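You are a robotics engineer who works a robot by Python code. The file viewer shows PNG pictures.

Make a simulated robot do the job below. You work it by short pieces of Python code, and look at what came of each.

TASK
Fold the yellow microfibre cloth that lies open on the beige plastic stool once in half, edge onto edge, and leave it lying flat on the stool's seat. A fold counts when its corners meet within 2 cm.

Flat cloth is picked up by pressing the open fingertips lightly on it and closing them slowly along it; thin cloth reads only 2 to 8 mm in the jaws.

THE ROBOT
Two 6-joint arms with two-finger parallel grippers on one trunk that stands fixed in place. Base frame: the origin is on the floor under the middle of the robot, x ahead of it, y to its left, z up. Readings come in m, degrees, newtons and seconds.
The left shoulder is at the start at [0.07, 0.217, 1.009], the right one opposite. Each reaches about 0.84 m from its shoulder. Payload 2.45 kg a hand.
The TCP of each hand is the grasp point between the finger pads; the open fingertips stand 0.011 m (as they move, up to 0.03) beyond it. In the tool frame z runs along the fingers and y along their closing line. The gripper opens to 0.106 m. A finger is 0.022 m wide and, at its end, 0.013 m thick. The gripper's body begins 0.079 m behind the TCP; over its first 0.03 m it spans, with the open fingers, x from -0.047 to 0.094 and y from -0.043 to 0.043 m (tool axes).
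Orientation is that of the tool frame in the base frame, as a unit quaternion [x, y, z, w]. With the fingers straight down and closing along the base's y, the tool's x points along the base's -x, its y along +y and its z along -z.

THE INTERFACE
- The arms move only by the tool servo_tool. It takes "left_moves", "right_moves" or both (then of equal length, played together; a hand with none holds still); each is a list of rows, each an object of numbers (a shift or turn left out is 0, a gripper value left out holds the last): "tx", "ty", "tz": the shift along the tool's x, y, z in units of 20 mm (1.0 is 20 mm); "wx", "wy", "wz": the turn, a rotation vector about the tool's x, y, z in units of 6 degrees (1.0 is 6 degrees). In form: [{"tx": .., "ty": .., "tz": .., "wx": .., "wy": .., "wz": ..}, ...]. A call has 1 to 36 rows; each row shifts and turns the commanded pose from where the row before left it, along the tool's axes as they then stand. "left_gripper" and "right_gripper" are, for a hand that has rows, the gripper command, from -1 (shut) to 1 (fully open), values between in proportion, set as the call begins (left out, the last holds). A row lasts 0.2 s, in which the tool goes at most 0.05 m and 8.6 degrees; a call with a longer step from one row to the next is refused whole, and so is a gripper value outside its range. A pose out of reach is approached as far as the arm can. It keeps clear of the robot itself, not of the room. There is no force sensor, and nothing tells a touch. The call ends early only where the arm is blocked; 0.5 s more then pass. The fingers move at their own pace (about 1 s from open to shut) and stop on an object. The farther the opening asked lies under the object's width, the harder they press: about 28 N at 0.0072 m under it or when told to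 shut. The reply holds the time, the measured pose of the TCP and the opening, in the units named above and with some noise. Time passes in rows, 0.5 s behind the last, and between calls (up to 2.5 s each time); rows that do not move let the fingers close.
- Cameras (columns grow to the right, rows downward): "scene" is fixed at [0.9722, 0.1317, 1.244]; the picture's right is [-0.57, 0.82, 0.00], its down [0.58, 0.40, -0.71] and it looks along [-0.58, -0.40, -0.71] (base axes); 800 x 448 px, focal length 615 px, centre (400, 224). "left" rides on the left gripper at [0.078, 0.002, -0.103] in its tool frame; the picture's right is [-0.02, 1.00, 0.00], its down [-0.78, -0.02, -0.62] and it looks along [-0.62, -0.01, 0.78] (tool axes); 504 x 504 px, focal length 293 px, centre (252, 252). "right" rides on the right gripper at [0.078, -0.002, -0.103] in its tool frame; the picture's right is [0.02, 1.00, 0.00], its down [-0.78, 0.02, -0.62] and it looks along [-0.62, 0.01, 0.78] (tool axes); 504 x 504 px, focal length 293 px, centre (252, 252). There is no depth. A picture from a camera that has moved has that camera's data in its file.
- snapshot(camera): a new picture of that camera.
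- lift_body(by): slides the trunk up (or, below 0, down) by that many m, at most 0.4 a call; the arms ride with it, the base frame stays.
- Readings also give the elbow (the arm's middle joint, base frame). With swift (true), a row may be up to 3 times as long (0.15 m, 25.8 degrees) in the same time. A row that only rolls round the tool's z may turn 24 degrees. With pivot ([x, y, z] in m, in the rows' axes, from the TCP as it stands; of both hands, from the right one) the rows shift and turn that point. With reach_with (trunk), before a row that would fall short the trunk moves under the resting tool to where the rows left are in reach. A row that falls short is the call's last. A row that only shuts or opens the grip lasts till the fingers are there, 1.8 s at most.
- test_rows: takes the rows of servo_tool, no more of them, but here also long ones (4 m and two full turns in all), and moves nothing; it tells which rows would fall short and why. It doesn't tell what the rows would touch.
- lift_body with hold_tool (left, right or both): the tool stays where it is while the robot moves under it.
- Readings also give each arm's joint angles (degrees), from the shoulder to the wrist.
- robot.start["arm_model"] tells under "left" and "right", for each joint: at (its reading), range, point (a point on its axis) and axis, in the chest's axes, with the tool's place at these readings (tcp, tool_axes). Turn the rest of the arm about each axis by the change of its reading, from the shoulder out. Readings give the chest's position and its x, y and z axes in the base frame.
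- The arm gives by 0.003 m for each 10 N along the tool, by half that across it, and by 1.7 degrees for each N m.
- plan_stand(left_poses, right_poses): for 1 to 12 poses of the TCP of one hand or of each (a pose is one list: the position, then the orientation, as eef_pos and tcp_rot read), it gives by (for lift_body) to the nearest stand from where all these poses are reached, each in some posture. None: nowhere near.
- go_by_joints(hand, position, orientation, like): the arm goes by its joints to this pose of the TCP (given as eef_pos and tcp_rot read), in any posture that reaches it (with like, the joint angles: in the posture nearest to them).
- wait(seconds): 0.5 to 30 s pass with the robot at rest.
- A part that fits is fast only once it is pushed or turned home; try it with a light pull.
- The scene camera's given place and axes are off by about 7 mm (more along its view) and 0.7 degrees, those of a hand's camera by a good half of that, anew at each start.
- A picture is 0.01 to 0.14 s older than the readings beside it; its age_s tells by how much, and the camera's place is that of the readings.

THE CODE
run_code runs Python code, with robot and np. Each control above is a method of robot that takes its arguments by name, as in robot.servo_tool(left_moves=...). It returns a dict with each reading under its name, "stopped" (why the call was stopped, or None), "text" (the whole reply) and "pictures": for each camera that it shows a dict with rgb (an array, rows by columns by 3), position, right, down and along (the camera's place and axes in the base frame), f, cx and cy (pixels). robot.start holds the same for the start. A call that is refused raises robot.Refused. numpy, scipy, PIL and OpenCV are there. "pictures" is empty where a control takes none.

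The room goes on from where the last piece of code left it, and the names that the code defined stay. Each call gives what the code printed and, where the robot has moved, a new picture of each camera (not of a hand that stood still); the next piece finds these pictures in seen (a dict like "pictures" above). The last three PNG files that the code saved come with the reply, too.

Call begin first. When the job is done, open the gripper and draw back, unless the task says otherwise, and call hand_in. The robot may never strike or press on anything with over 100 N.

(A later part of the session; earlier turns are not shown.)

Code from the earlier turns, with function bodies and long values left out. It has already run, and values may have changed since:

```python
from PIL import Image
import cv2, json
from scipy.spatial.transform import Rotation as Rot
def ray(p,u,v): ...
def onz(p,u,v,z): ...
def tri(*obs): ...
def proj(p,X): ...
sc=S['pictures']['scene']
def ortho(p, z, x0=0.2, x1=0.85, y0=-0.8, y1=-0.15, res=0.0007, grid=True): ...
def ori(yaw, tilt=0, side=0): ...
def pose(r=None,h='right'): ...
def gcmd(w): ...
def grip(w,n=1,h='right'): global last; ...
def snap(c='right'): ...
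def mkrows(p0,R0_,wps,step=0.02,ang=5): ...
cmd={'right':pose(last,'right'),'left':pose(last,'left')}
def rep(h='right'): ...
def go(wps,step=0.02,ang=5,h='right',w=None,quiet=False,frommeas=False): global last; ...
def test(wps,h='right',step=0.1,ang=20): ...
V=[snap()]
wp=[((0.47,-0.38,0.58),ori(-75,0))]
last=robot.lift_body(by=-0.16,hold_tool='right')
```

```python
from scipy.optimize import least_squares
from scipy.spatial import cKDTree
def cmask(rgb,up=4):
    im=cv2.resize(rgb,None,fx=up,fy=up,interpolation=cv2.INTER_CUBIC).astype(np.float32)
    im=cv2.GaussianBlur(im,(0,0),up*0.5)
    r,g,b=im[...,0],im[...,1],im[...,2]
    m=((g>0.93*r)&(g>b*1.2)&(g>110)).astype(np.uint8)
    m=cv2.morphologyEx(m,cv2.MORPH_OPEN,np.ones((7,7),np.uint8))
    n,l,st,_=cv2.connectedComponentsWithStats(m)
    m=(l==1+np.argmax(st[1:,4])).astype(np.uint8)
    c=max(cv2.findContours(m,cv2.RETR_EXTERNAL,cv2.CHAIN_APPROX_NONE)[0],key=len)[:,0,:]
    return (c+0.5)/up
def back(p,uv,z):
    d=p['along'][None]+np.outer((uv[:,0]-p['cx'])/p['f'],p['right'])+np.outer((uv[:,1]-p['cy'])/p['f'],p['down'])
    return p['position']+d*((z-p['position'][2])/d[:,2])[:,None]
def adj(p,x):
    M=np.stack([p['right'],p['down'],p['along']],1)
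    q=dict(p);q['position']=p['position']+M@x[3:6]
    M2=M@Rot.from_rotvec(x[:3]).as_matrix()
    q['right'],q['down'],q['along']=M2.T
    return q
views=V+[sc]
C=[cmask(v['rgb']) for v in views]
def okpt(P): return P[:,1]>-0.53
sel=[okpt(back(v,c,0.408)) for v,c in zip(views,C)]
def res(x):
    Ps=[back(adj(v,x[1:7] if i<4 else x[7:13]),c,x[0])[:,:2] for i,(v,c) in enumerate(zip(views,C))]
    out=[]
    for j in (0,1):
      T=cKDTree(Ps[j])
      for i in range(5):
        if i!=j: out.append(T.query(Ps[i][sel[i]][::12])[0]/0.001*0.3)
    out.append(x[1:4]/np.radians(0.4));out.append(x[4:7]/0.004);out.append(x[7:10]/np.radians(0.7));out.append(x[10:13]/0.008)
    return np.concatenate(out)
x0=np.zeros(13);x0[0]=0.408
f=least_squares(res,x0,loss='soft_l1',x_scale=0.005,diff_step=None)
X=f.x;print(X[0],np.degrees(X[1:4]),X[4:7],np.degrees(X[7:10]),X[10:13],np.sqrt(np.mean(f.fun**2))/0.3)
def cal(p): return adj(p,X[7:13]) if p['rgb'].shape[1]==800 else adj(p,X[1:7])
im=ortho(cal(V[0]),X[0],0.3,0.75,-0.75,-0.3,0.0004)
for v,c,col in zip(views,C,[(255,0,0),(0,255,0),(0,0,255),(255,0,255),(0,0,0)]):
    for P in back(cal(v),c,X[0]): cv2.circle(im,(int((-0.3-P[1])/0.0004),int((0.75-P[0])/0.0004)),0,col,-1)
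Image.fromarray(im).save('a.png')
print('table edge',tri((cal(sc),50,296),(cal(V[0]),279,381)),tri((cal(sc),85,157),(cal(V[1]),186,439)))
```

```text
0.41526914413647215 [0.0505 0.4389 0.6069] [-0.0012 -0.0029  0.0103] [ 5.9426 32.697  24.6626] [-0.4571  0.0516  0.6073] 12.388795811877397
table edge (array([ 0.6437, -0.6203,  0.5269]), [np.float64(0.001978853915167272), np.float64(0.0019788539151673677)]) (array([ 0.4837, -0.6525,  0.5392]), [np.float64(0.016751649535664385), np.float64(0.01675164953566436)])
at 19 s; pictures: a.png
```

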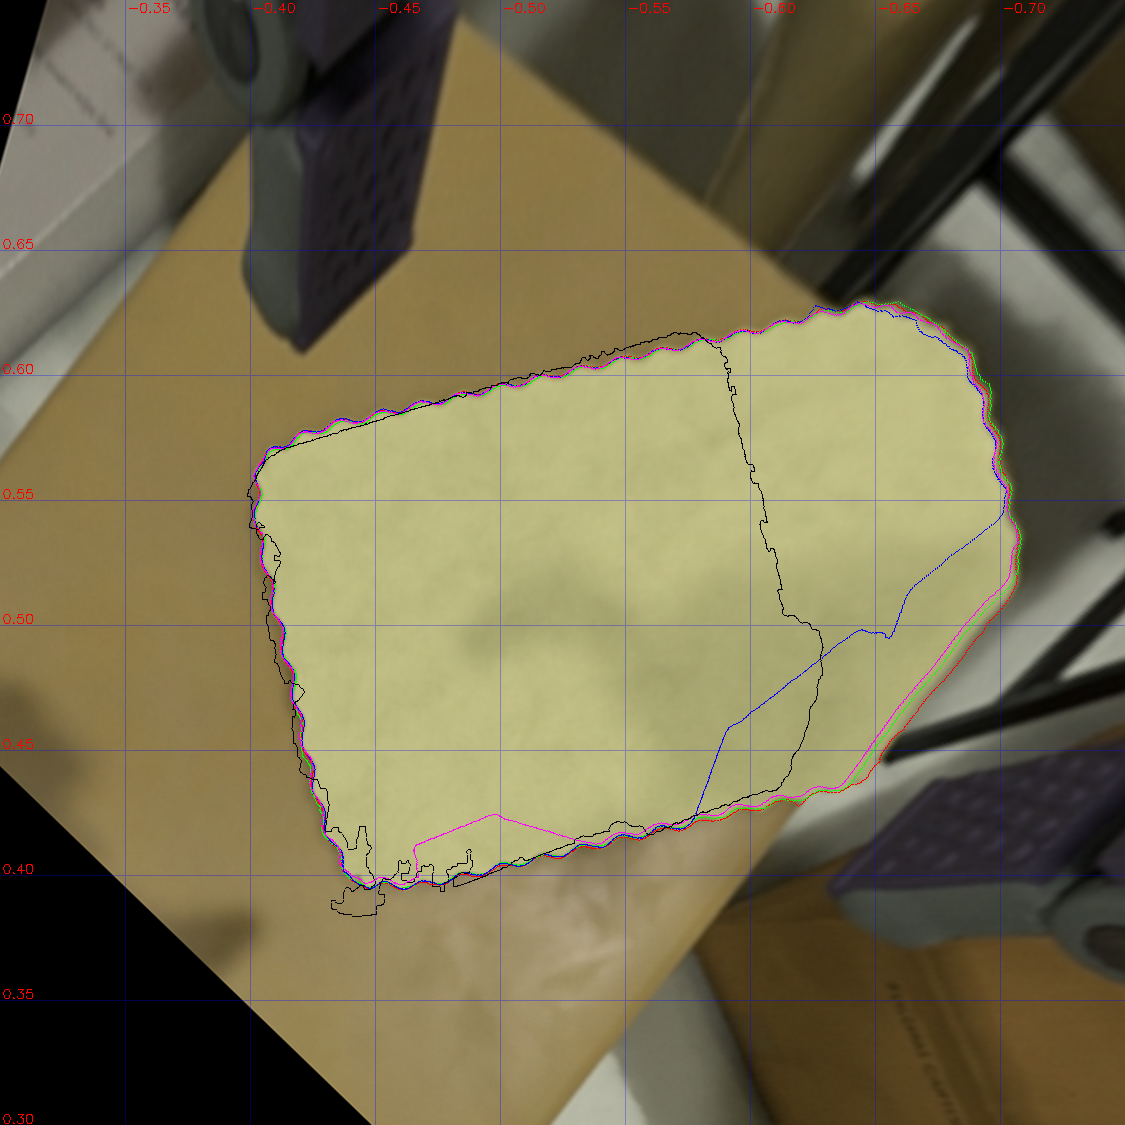

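```python
def cmask_scene(rgb,up=4):
    r=rgb.copy();m=np.zeros(r.shape[:2],np.uint8)
    cv2.fillPoly(m,[np.array([[130,270],[160,220],[235,205],[330,230],[335,260],[285,325],[150,290]])],1)
    r[m==0]=0
    im=cv2.resize(r,None,fx=up,fy=up,interpolation=cv2.INTER_CUBIC).astype(np.float32)
    m=(im[...,1]>170).astype(np.uint8)&(im[...,1]>im[...,2]*1.15)
    c=max(cv2.findContours(m.astype(np.uint8),cv2.RETR_EXTERNAL,cv2.CHAIN_APPROX_NONE)[0],key=len)[:,0,:]
    return (c+0.5)/up
C[4]=cmask_scene(sc['rgb'])
sel=[okpt(back(v,c,0.408)) for v,c in zip(views,C)]
sel[3]&=~((C[3][:,0]<142)&(C[3][:,1]>210))
f=least_squares(res,x0,loss='soft_l1',x_scale=0.005)
X=f.x;print(X[0],np.degrees(X[1:4]),X[4:7],np.degrees(X[7:10]),X[10:13],np.sqrt(np.mean(f.fun**2))/0.3)
im=ortho(cal(V[0]),X[0],0.3,0.75,-0.75,-0.3,0.0004)
for v,c,col in zip(views,C,[(255,0,0),(0,255,0),(0,0,255),(255,0,255),(0,0,0)]):
    for P in back(cal(v),c,X[0]): cv2.circle(im,(int((-0.3-P[1])/0.0004),int((0.75-P[0])/0.0004)),0,col,-1)
Image.fromarray(im).save('a.png')
print('table edge',tri((cal(sc),50,296),(cal(V[0]),279,381)),tri((cal(sc),85,157),(cal(V[1]),186,439)))
Image.fromarray(ortho(cal(sc),X[0])).save('b.png')
```

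```text
0.41608470541098475 [-0.0365  0.2804  0.5217] [-0.0002 -0.0029  0.0094] [0.1579 0.2174 0.9788] [-0.0007 -0.0065 -0.    ] 0.7223378068703046
table edge (array([ 0.7639, -0.7151,  0.4482]), [np.float64(0.0028594265323533567), np.float64(0.0028594265323534157)]) (array([ 0.5025, -0.9837,  0.4473]), [np.float64(0.0043978322263421386), np.float64(0.0043978322263420605)])
at 19 s; pictures: a.png, b.png
```

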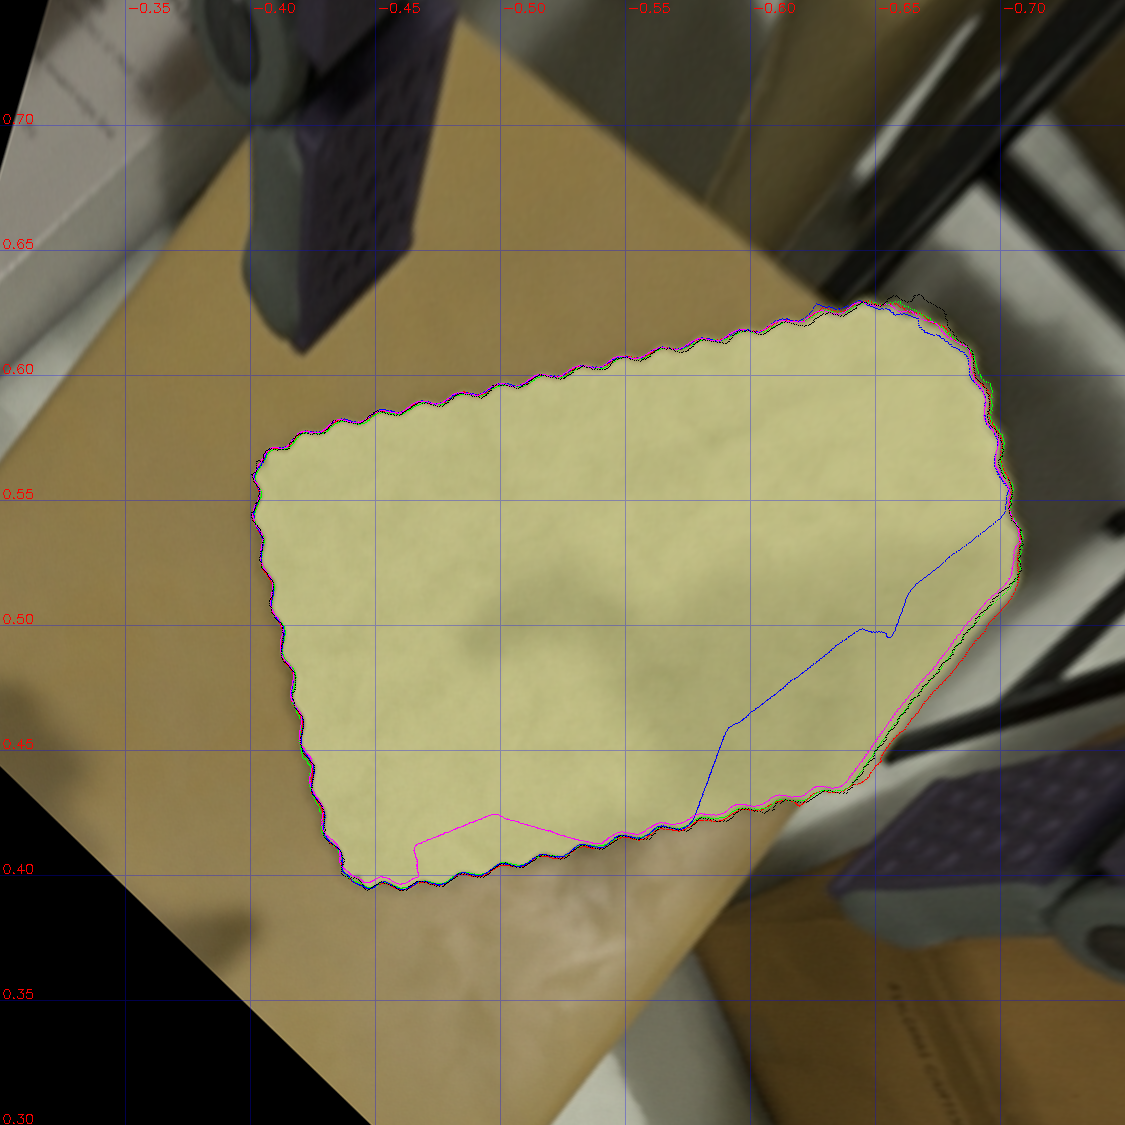

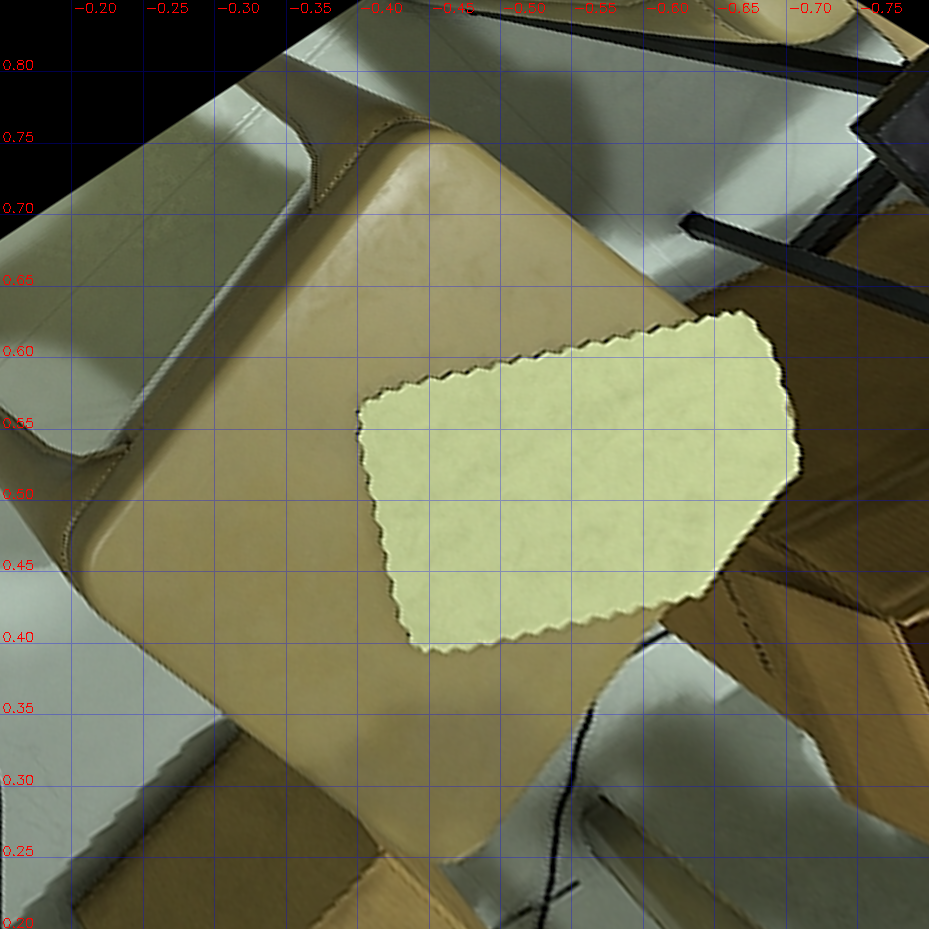

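```python
ZC=0.416
A=np.array([0.394,-0.437]);B=np.array([0.569,-0.399])
d=np.array([0.222,-0.975])
G=(A+B)/2+d*0.021
print(G)
o=ori(12.8)
wp=[((G[0],G[1],0.50),o)]
test(wp+[((G[0],G[1],0.44),o),((0.42,-0.34,0.46),ori(35))])
go(wp,w=0.032,ang=7)
go([((G[0],G[1],0.462),o)])
def look(name='a.png',c='right',box=None,k=3,p=None):
    p=p or snap(c)
    im=p['rgb'] if box is None else p['rgb'][box[1]:box[3],box[0]:box[2]]
    Image.fromarray(cv2.resize(im,None,fx=k,fy=k,interpolation=cv2.INTER_CUBIC)).save(name)
    return p
look('a.png','right',(100,80,404,330),4)
look('b.png','scene',(120,150,420,400),4);
```

```text
[ 0.4862 -0.4385]
every row is in reach
right pos [ 0.4861 -0.4392  0.4995] err [-0.062 -0.725 -0.5  ] rot err [ 0.1  0.1 -0.2] w 0.0317 J [16.4, 37.4, 0.0, 83.1, 36.5, -100.8, -16.8] elb [0.1668, -0.3958, 0.6824] chest 0.9006 stop None
right pos [ 0.4862 -0.4404  0.4621] err [ 0.038 -1.925  0.1  ] rot err [ 0.2  0.1 -0.3] w 0.0317 J [15.9, 34.5, 0.0, 77.8, 33.4, -95.7, -19.4] elb [0.1649, -0.3861, 0.6731] chest 0.9006 stop None
at 23 s; pictures: scene, right, a.png, b.png
```

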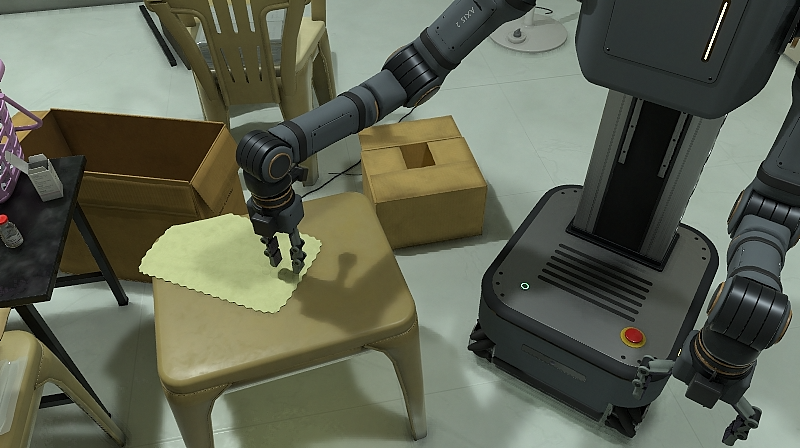

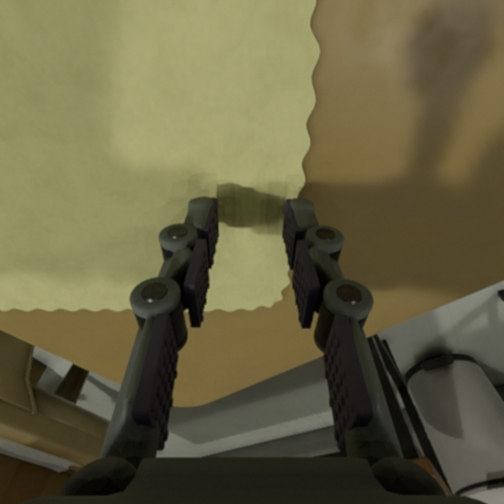

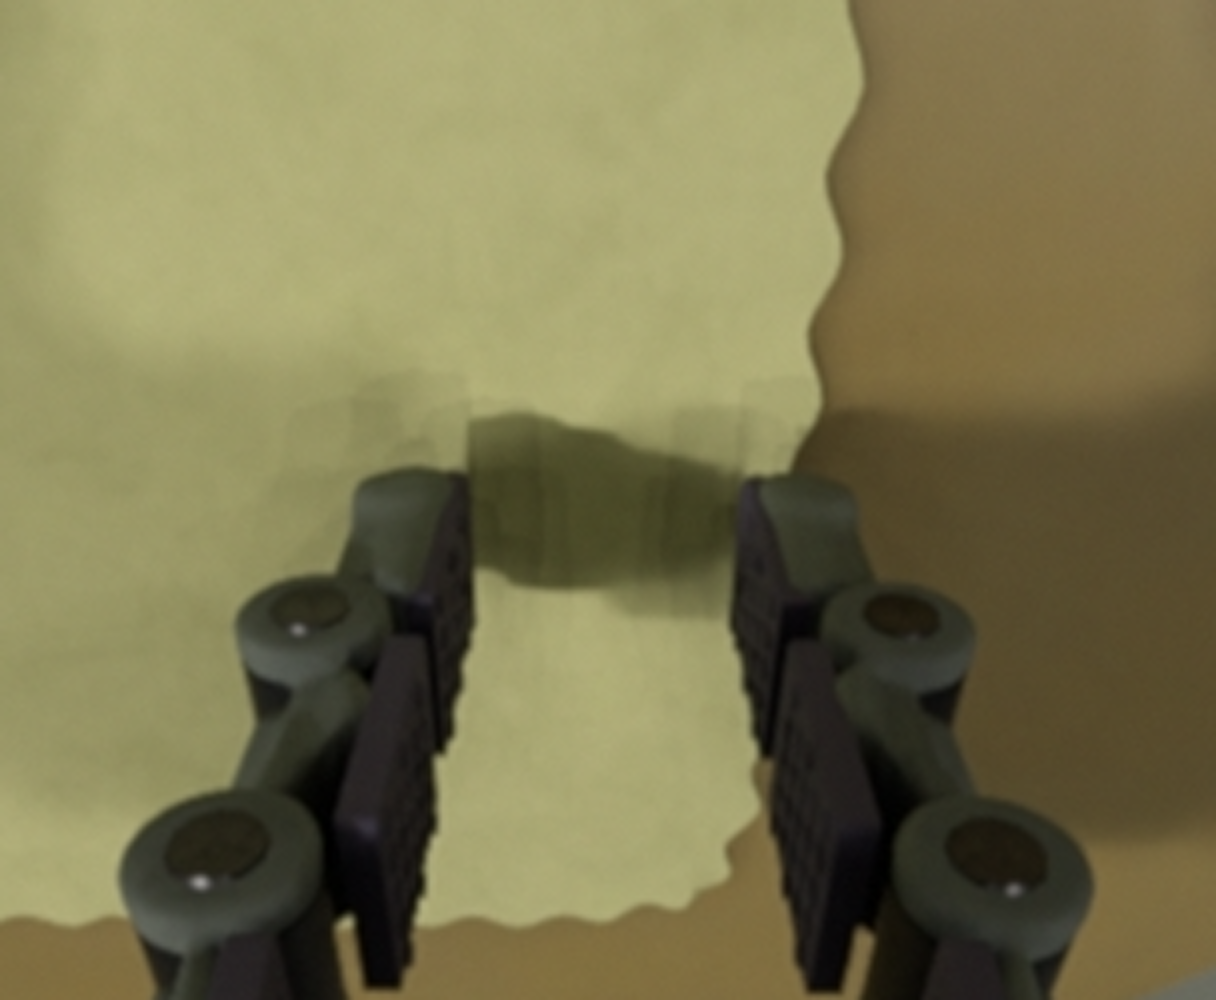

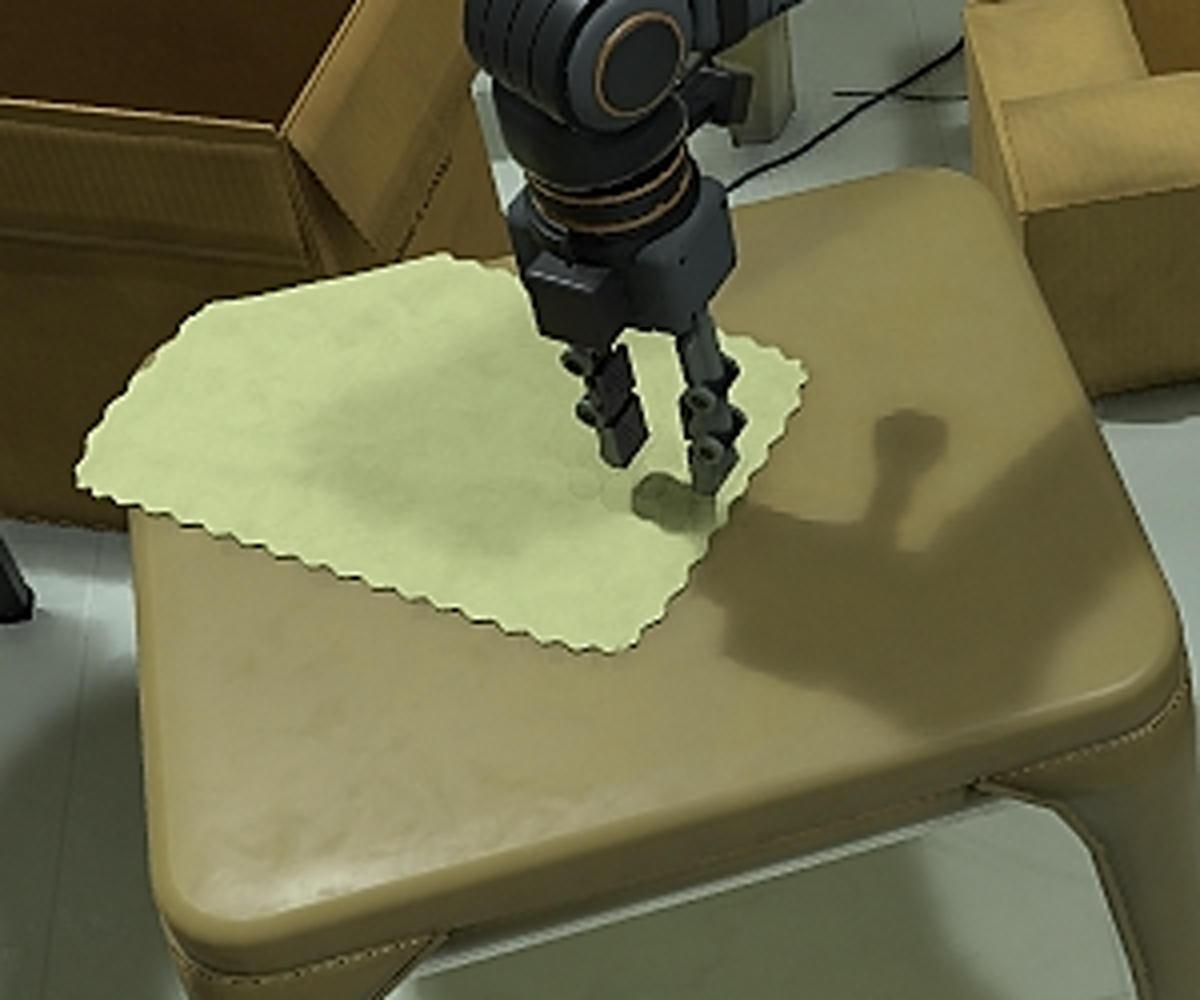

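```python
for z in np.arange(0.456,0.4435,-0.002):
    go([((G[0],G[1],z),None)],quiet=True)
    p,R=pose()
    print(round(z,4),p,((p-cmd['right'][0])*1000).round(1),last['right_gripper_width'],last['stopped'])
    if p[2]-z>0.002: break
look('a.png','right',(150,130,354,280),5)
look('b.png','scene',(230,220,350,320),8);
```

```text
0.456 [ 0.4867 -0.4383  0.4555] [ 0.5  0.2 -0.5] 0.0317 None
0.454 [ 0.4867 -0.4383  0.4542] [0.5 0.2 0.2] 0.0317 None
0.452 [ 0.4855 -0.4396  0.4523] [-0.7 -1.1  0.3] 0.0317 None
0.45 [ 0.485  -0.4399  0.4496] [-1.2 -1.4 -0.4] 0.0317 None
0.448 [ 0.4867 -0.4388  0.4486] [ 0.5 -0.3  0.6] 0.0317 None
0.446 [ 0.4864 -0.4393  0.4465] [ 0.2 -0.8  0.5] 0.0317 None
0.444 [ 0.4859 -0.4383  0.4438] [-0.3  0.2 -0.2] 0.0317 None
at 27 s; pictures: scene, right, a.png, b.png
```

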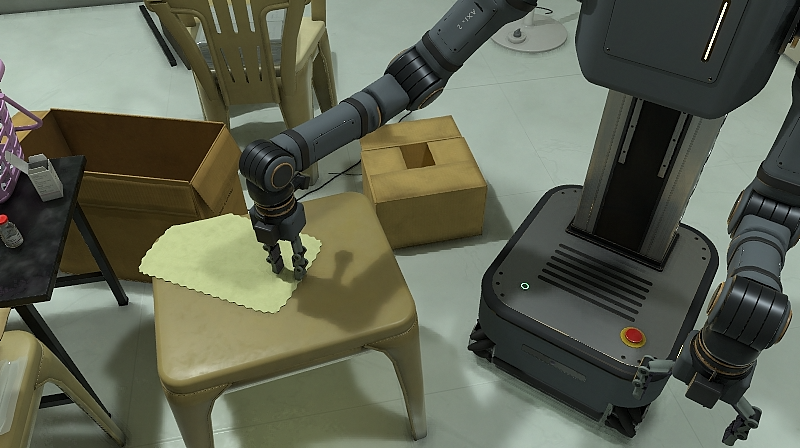

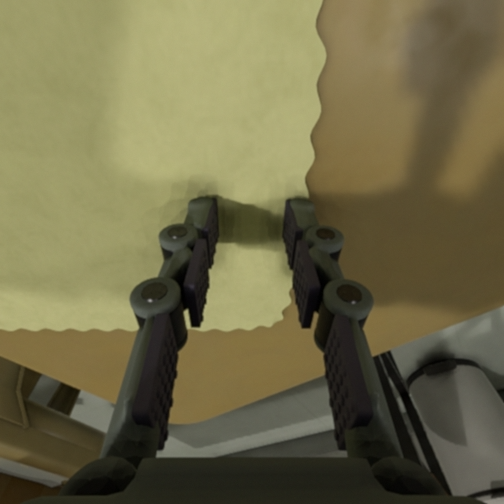

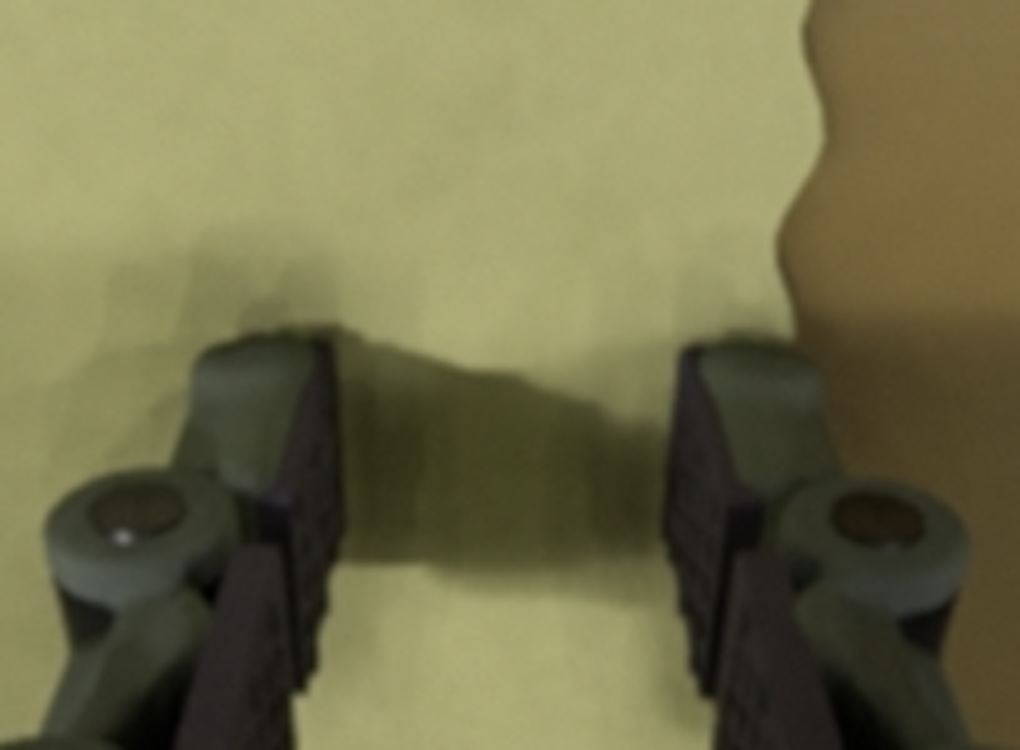

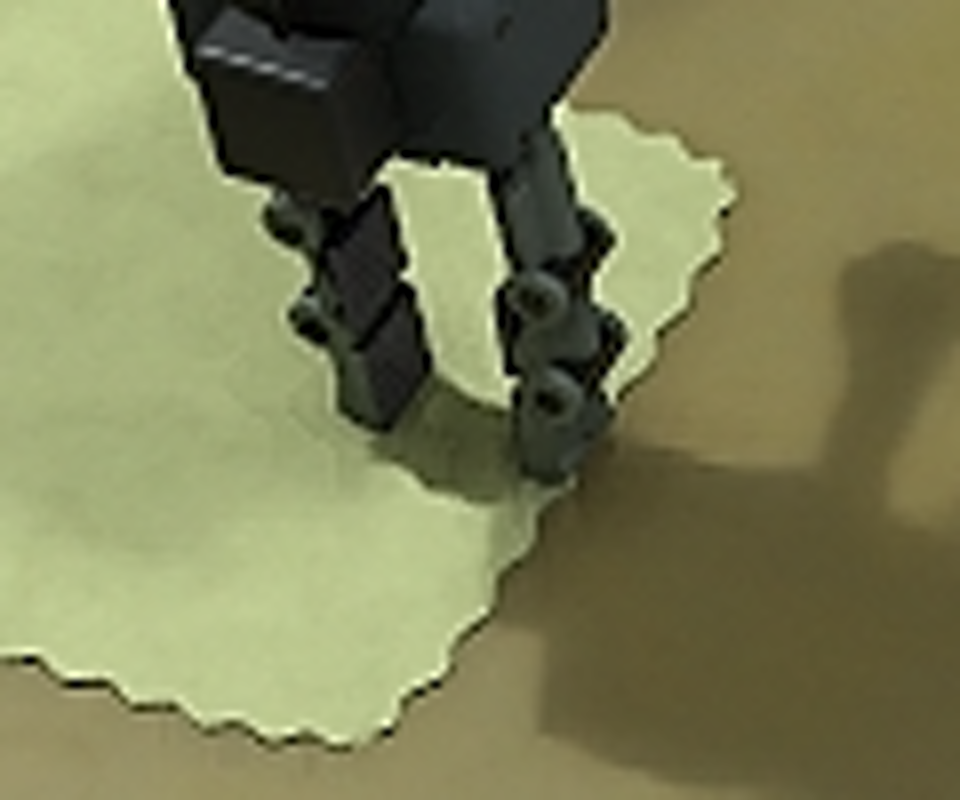

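```python
for z in np.arange(0.443,0.4365,-0.001):
    go([((G[0],G[1],z),None)],quiet=True)
    p,R=pose()
    print(round(z,4),p,((p-cmd['right'][0])*1000).round(1),last['right_gripper_width'],last['stopped'])
    if p[2]-z>0.0016: break
look('a.png','right',(150,130,354,280),5)
look('b.png','scene',(230,220,350,320),8);
```

```text
0.443 [ 0.486  -0.4383  0.4437] [-0.2  0.2  0.7] 0.0317 None
0.442 [ 0.4861 -0.4373  0.441 ] [-0.1  1.2 -1. ] 0.0317 None
0.441 [ 0.4865 -0.4375  0.4407] [ 0.3  1.  -0.3] 0.0317 None
0.44 [ 0.4866 -0.4376  0.4407] [0.4 0.9 0.7] 0.0317 None
0.439 [ 0.4865 -0.4375  0.4406] [0.3 1.  1.6] 0.0317 None
0.438 [ 0.4864 -0.4375  0.4405] [0.2 1.  2.5] 0.0317 None
at 30 s; pictures: scene, a.png, b.png
```

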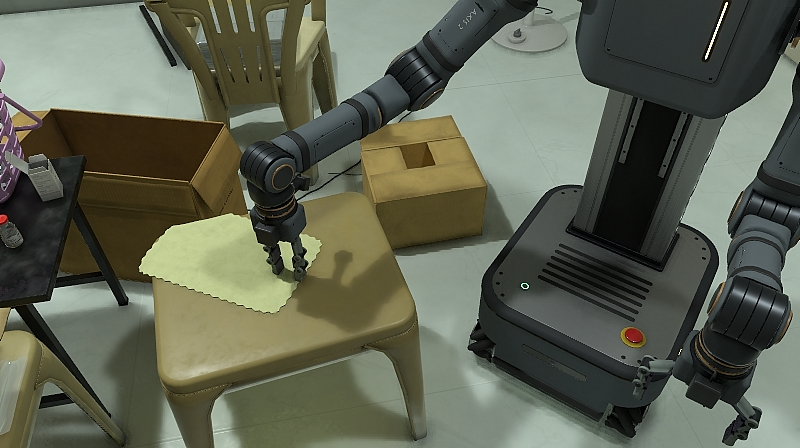

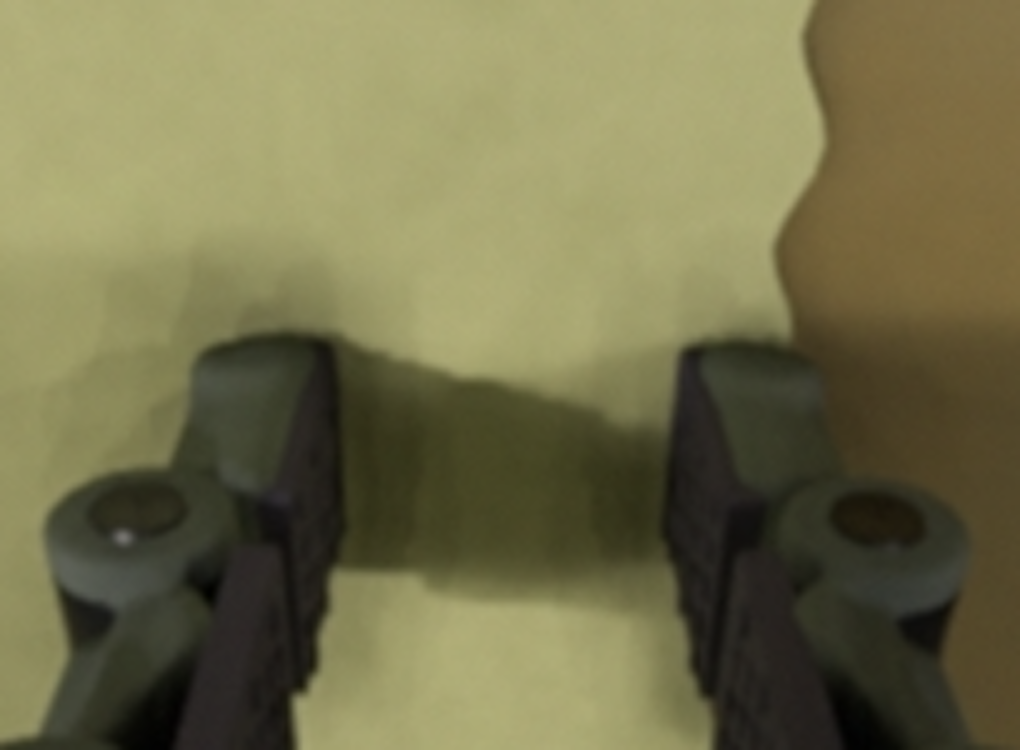

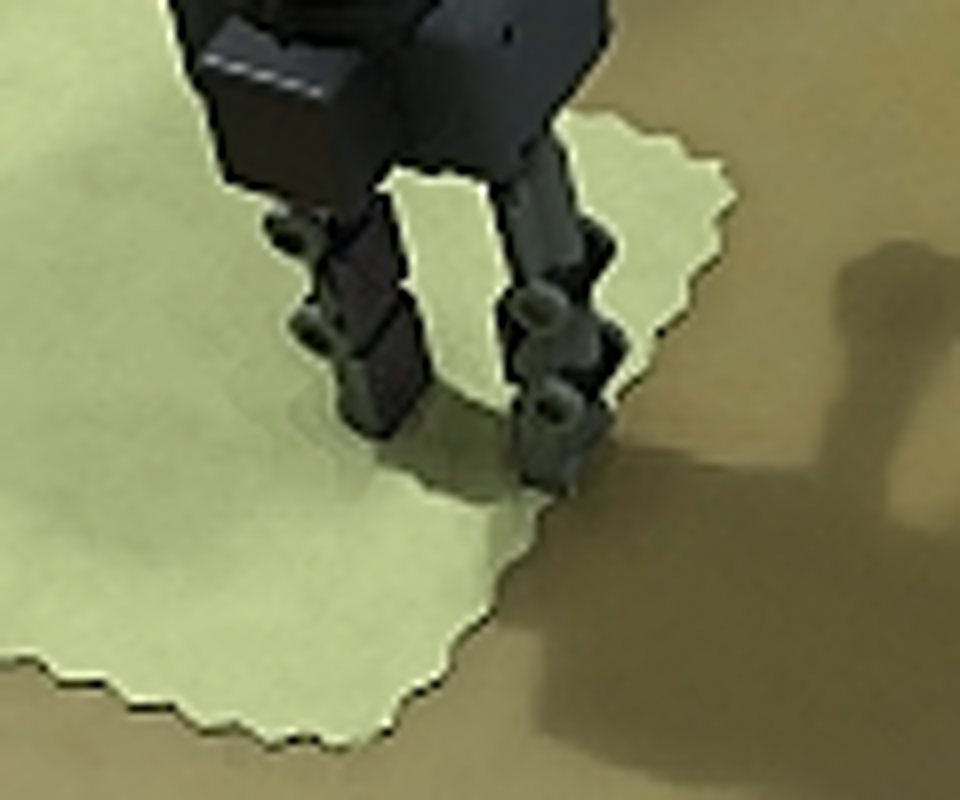

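```python
ZT=0.4407
go([((G[0],G[1],0.439),None)])
fr=[]
for w in (0.027,0.022,0.017,0.012,0.007,0.0):
    r=grip(w,2);print(w,r['right_gripper_width'],r['right_eef_pos'])
    fr.append((snap(),snap('scene')))
def sheet(fr,name,idx,box,k,cols=3):
    ims=[cv2.resize(f[idx]['rgb'][box[1]:box[3],box[0]:box[2]],None,fx=k,fy=k,interpolation=cv2.INTER_CUBIC) for f in fr]
    while len(ims)%cols: ims.append(np.zeros_like(ims[0]))
    Image.fromarray(np.vstack([np.hstack(ims[i:i+cols]) for i in range(0,len(ims),cols)])).save(name)
sheet(fr,'a.png',0,(130,40,380,340),2)
sheet(fr,'b.png',1,(220,220,340,325),4)
```

```text
right pos [ 0.4864 -0.4374  0.4405] err [0.238 1.075 1.5  ] rot err [ 0.  -0.2 -0.2] w 0.0317 J [15.7, 32.8, 0.0, 75.1, 31.5, -92.8, -20.6] elb [0.1657, -0.3781, 0.6704] chest 0.901 stop None
0.027 0.0261 [0.486, -0.4373, 0.4406]
0.022 0.0209 [0.4853, -0.4392, 0.4423]
0.017 0.0158 [0.485, -0.4392, 0.4421]
0.012 0.0103 [0.4852, -0.4388, 0.4418]
0.007 0.0053 [0.4846, -0.4388, 0.4398]
0.0 0.0047 [0.4847, -0.44, 0.4415]
at 54 s; pictures: scene, right, a.png, b.png
```

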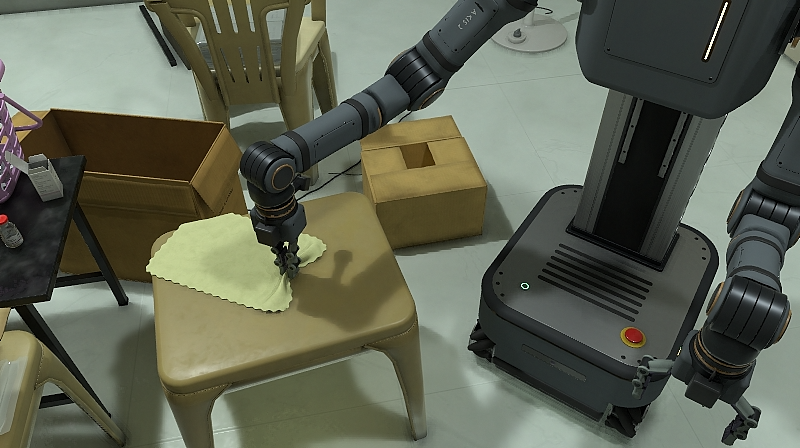

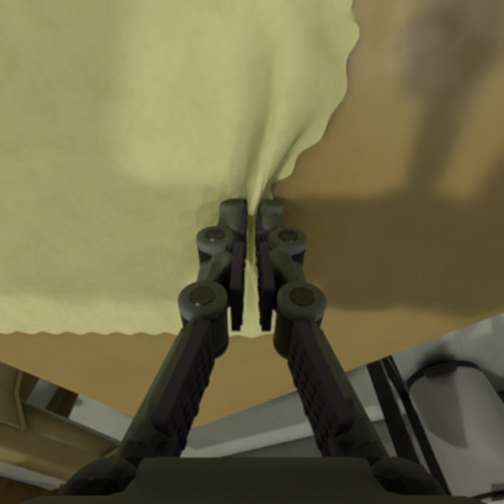

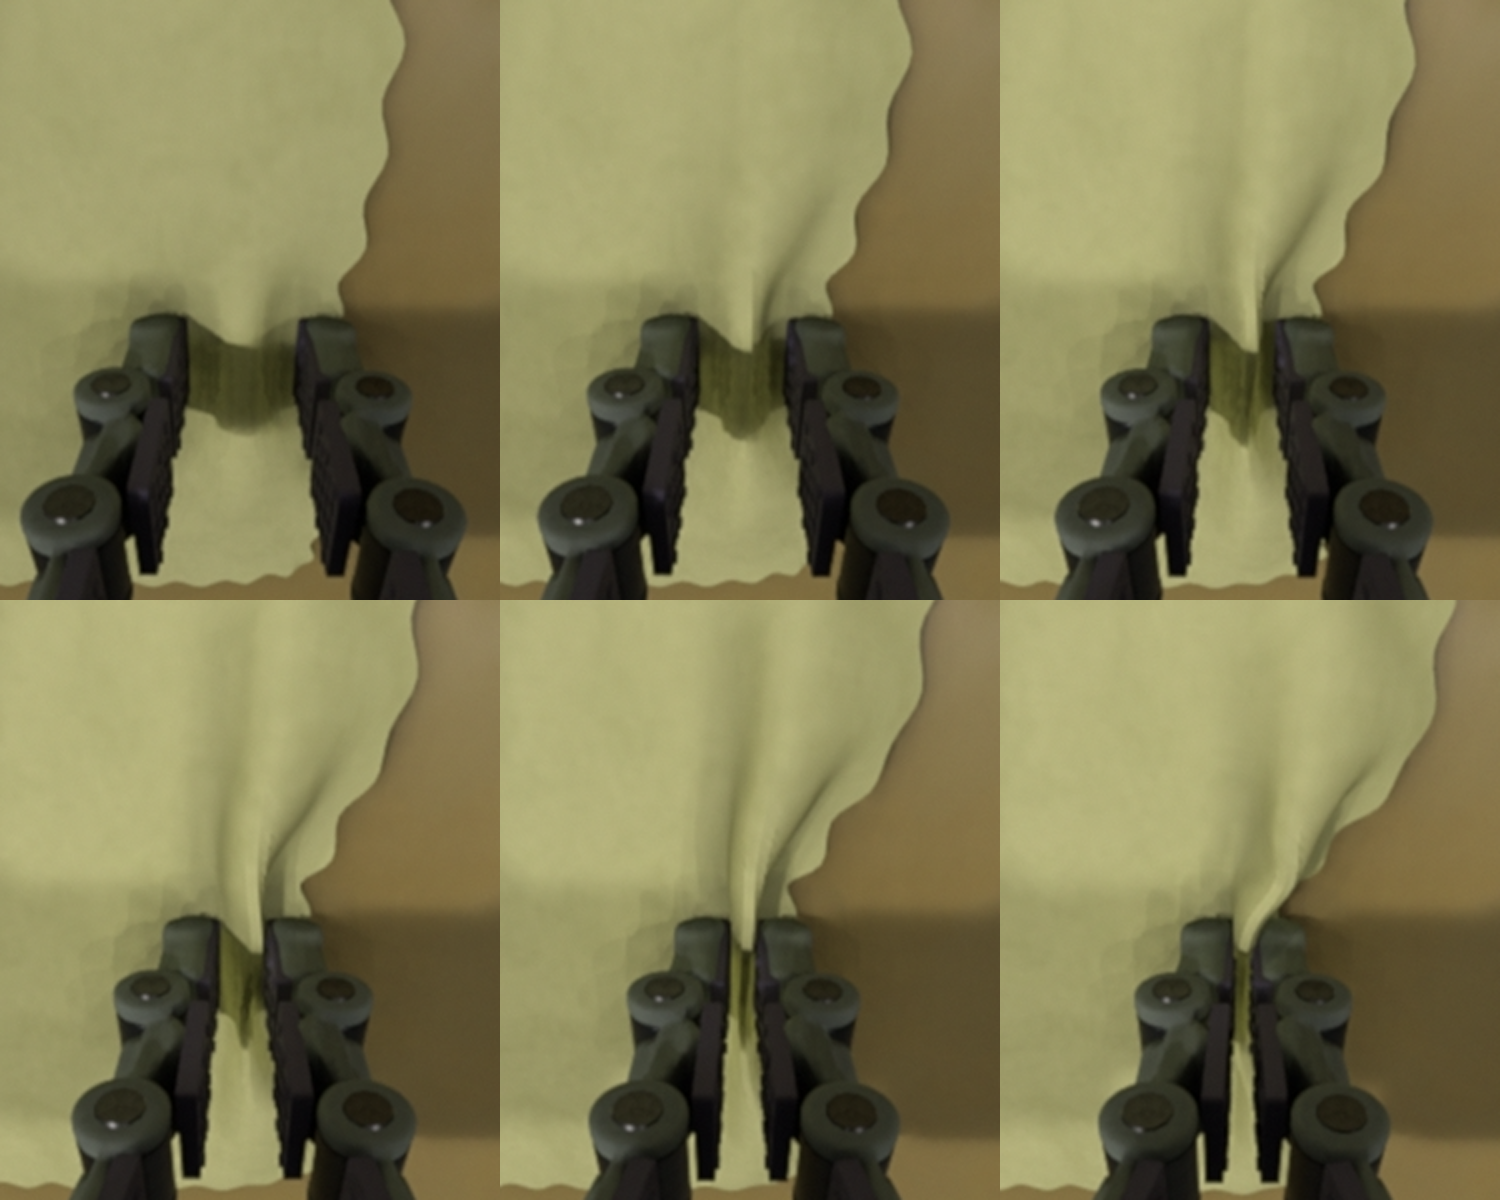

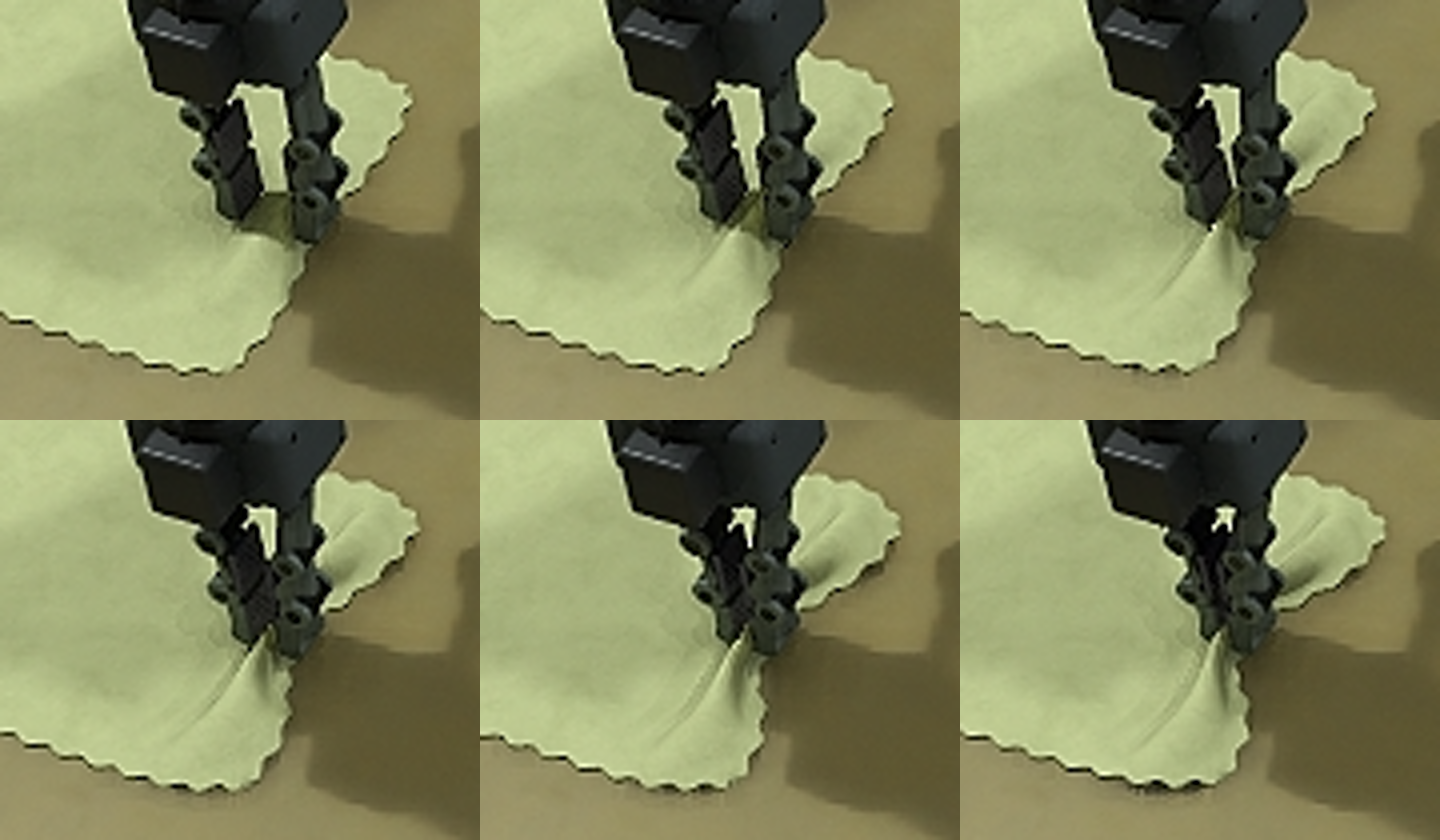

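```python
go([((G[0],G[1],0.453),None)],step=0.005)
go([((0.435,-0.415,0.453),ori(25))],step=0.008)
def top(name='a.png',p=None,z=0.411,box=(0.22,0.80,-0.75,-0.17),res=0.0006):
    p=p or snap('scene')
    Image.fromarray(ortho(cal(p),z,*box,res)).save(name);return p
top();
```

```text
right pos [ 0.4839 -0.4396  0.4534] err [-2.262 -1.125  0.4  ] rot err [ 0.1  0.  -0.2] w 0.0047 J [15.5, 33.9, 0.0, 77.1, 32.8, -94.6, -19.8] elb [0.161, -0.3831, 0.6728] chest 0.9009 stop None
right pos [ 0.4334 -0.4151  0.4526] err [-1.6 -0.1 -0.4] rot err [0.3 0.2 0.2] w 0.0045 J [2.4, 39.3, 0.0, 92.2, 39.6, -94.2, -23.6] elb [0.1097, -0.4054, 0.6725] chest 0.9009 stop None
at 60 s; pictures: scene, right, a.png
```

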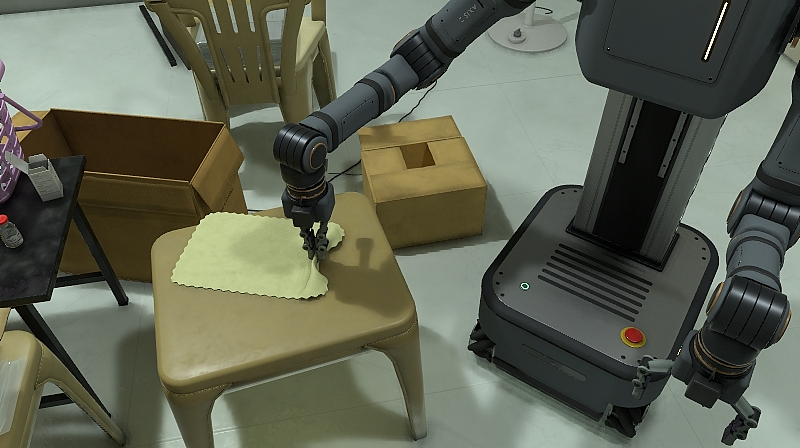

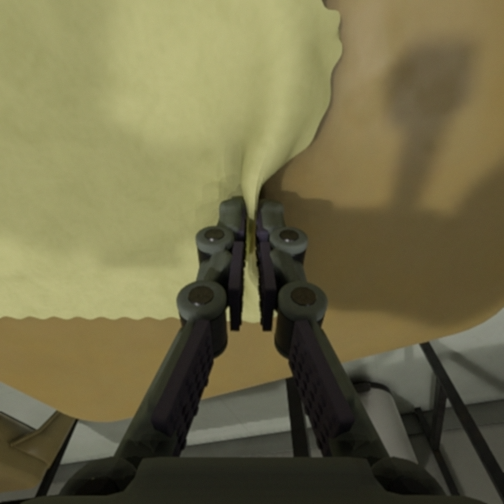

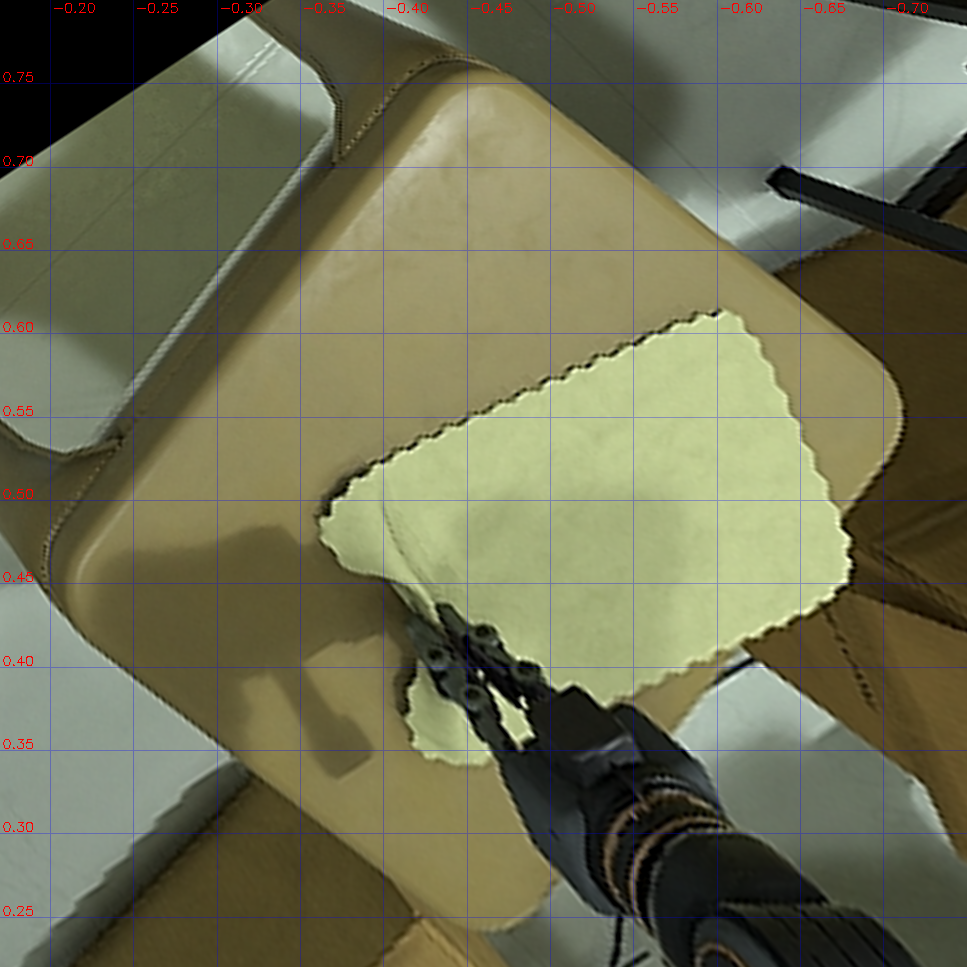

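```python
go([((0.418,-0.352,0.453),ori(27))],step=0.008)
go([((0.418,-0.352,0.446),None)],step=0.004)
fr=[(snap(),snap('scene'))]
for w in (0.012,0.022,0.035):
    grip(w,2);fr.append((snap(),snap('scene')))
go([((0.418,-0.352,0.48),None)],step=0.008);fr.append((snap(),snap('scene')))
go([((0.36,-0.34,0.53),ori(-30))],step=0.02,ang=8,w=0.106);fr.append((snap(),snap('scene')))
sheet(fr,'b.png',1,(250,190,390,325),3.5)
top(p=fr[-1][1]);
```

```text
right pos [ 0.4167 -0.3516  0.4534] err [-1.3  0.4  0.4] rot err [ 0.2  0.2 -0. ] w 0.0045 J [-1.2, 31.6, 0.0, 102.1, 32.3, -99.1, -20.5] elb [0.0933, -0.3725, 0.6455] chest 0.9009 stop None
right pos [ 0.4174 -0.3518  0.4452] err [-0.6  0.2 -0.8] rot err [ 0.2  0.3 -0.1] w 0.0039 J [-1.4, 30.9, 0.0, 101.0, 31.5, -98.1, -21.2] elb [0.0912, -0.3701, 0.6444] chest 0.9009 stop None
right pos [ 0.4176 -0.352   0.4804] err [-0.4  0.   0.4] rot err [-0.1  0.1 -0. ] w 0.0348 J [-0.7, 34.3, 0.0, 105.7, 35.1, -102.2, -18.0] elb [0.0949, -0.3836, 0.6519] chest 0.9009 stop None
right pos [ 0.3589 -0.3397  0.5298] err [-1.1  0.3 -0.2] rot err [ 0.1  0.1 -0.1] w 0.1061 J [-13.7, 57.1, 0.0, 122.9, 55.1, -95.0, 57.3] elb [0.0582, -0.4665, 0.7365] chest 0.9009 stop None
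at 73 s; pictures: scene, right, b.png, a.png
```

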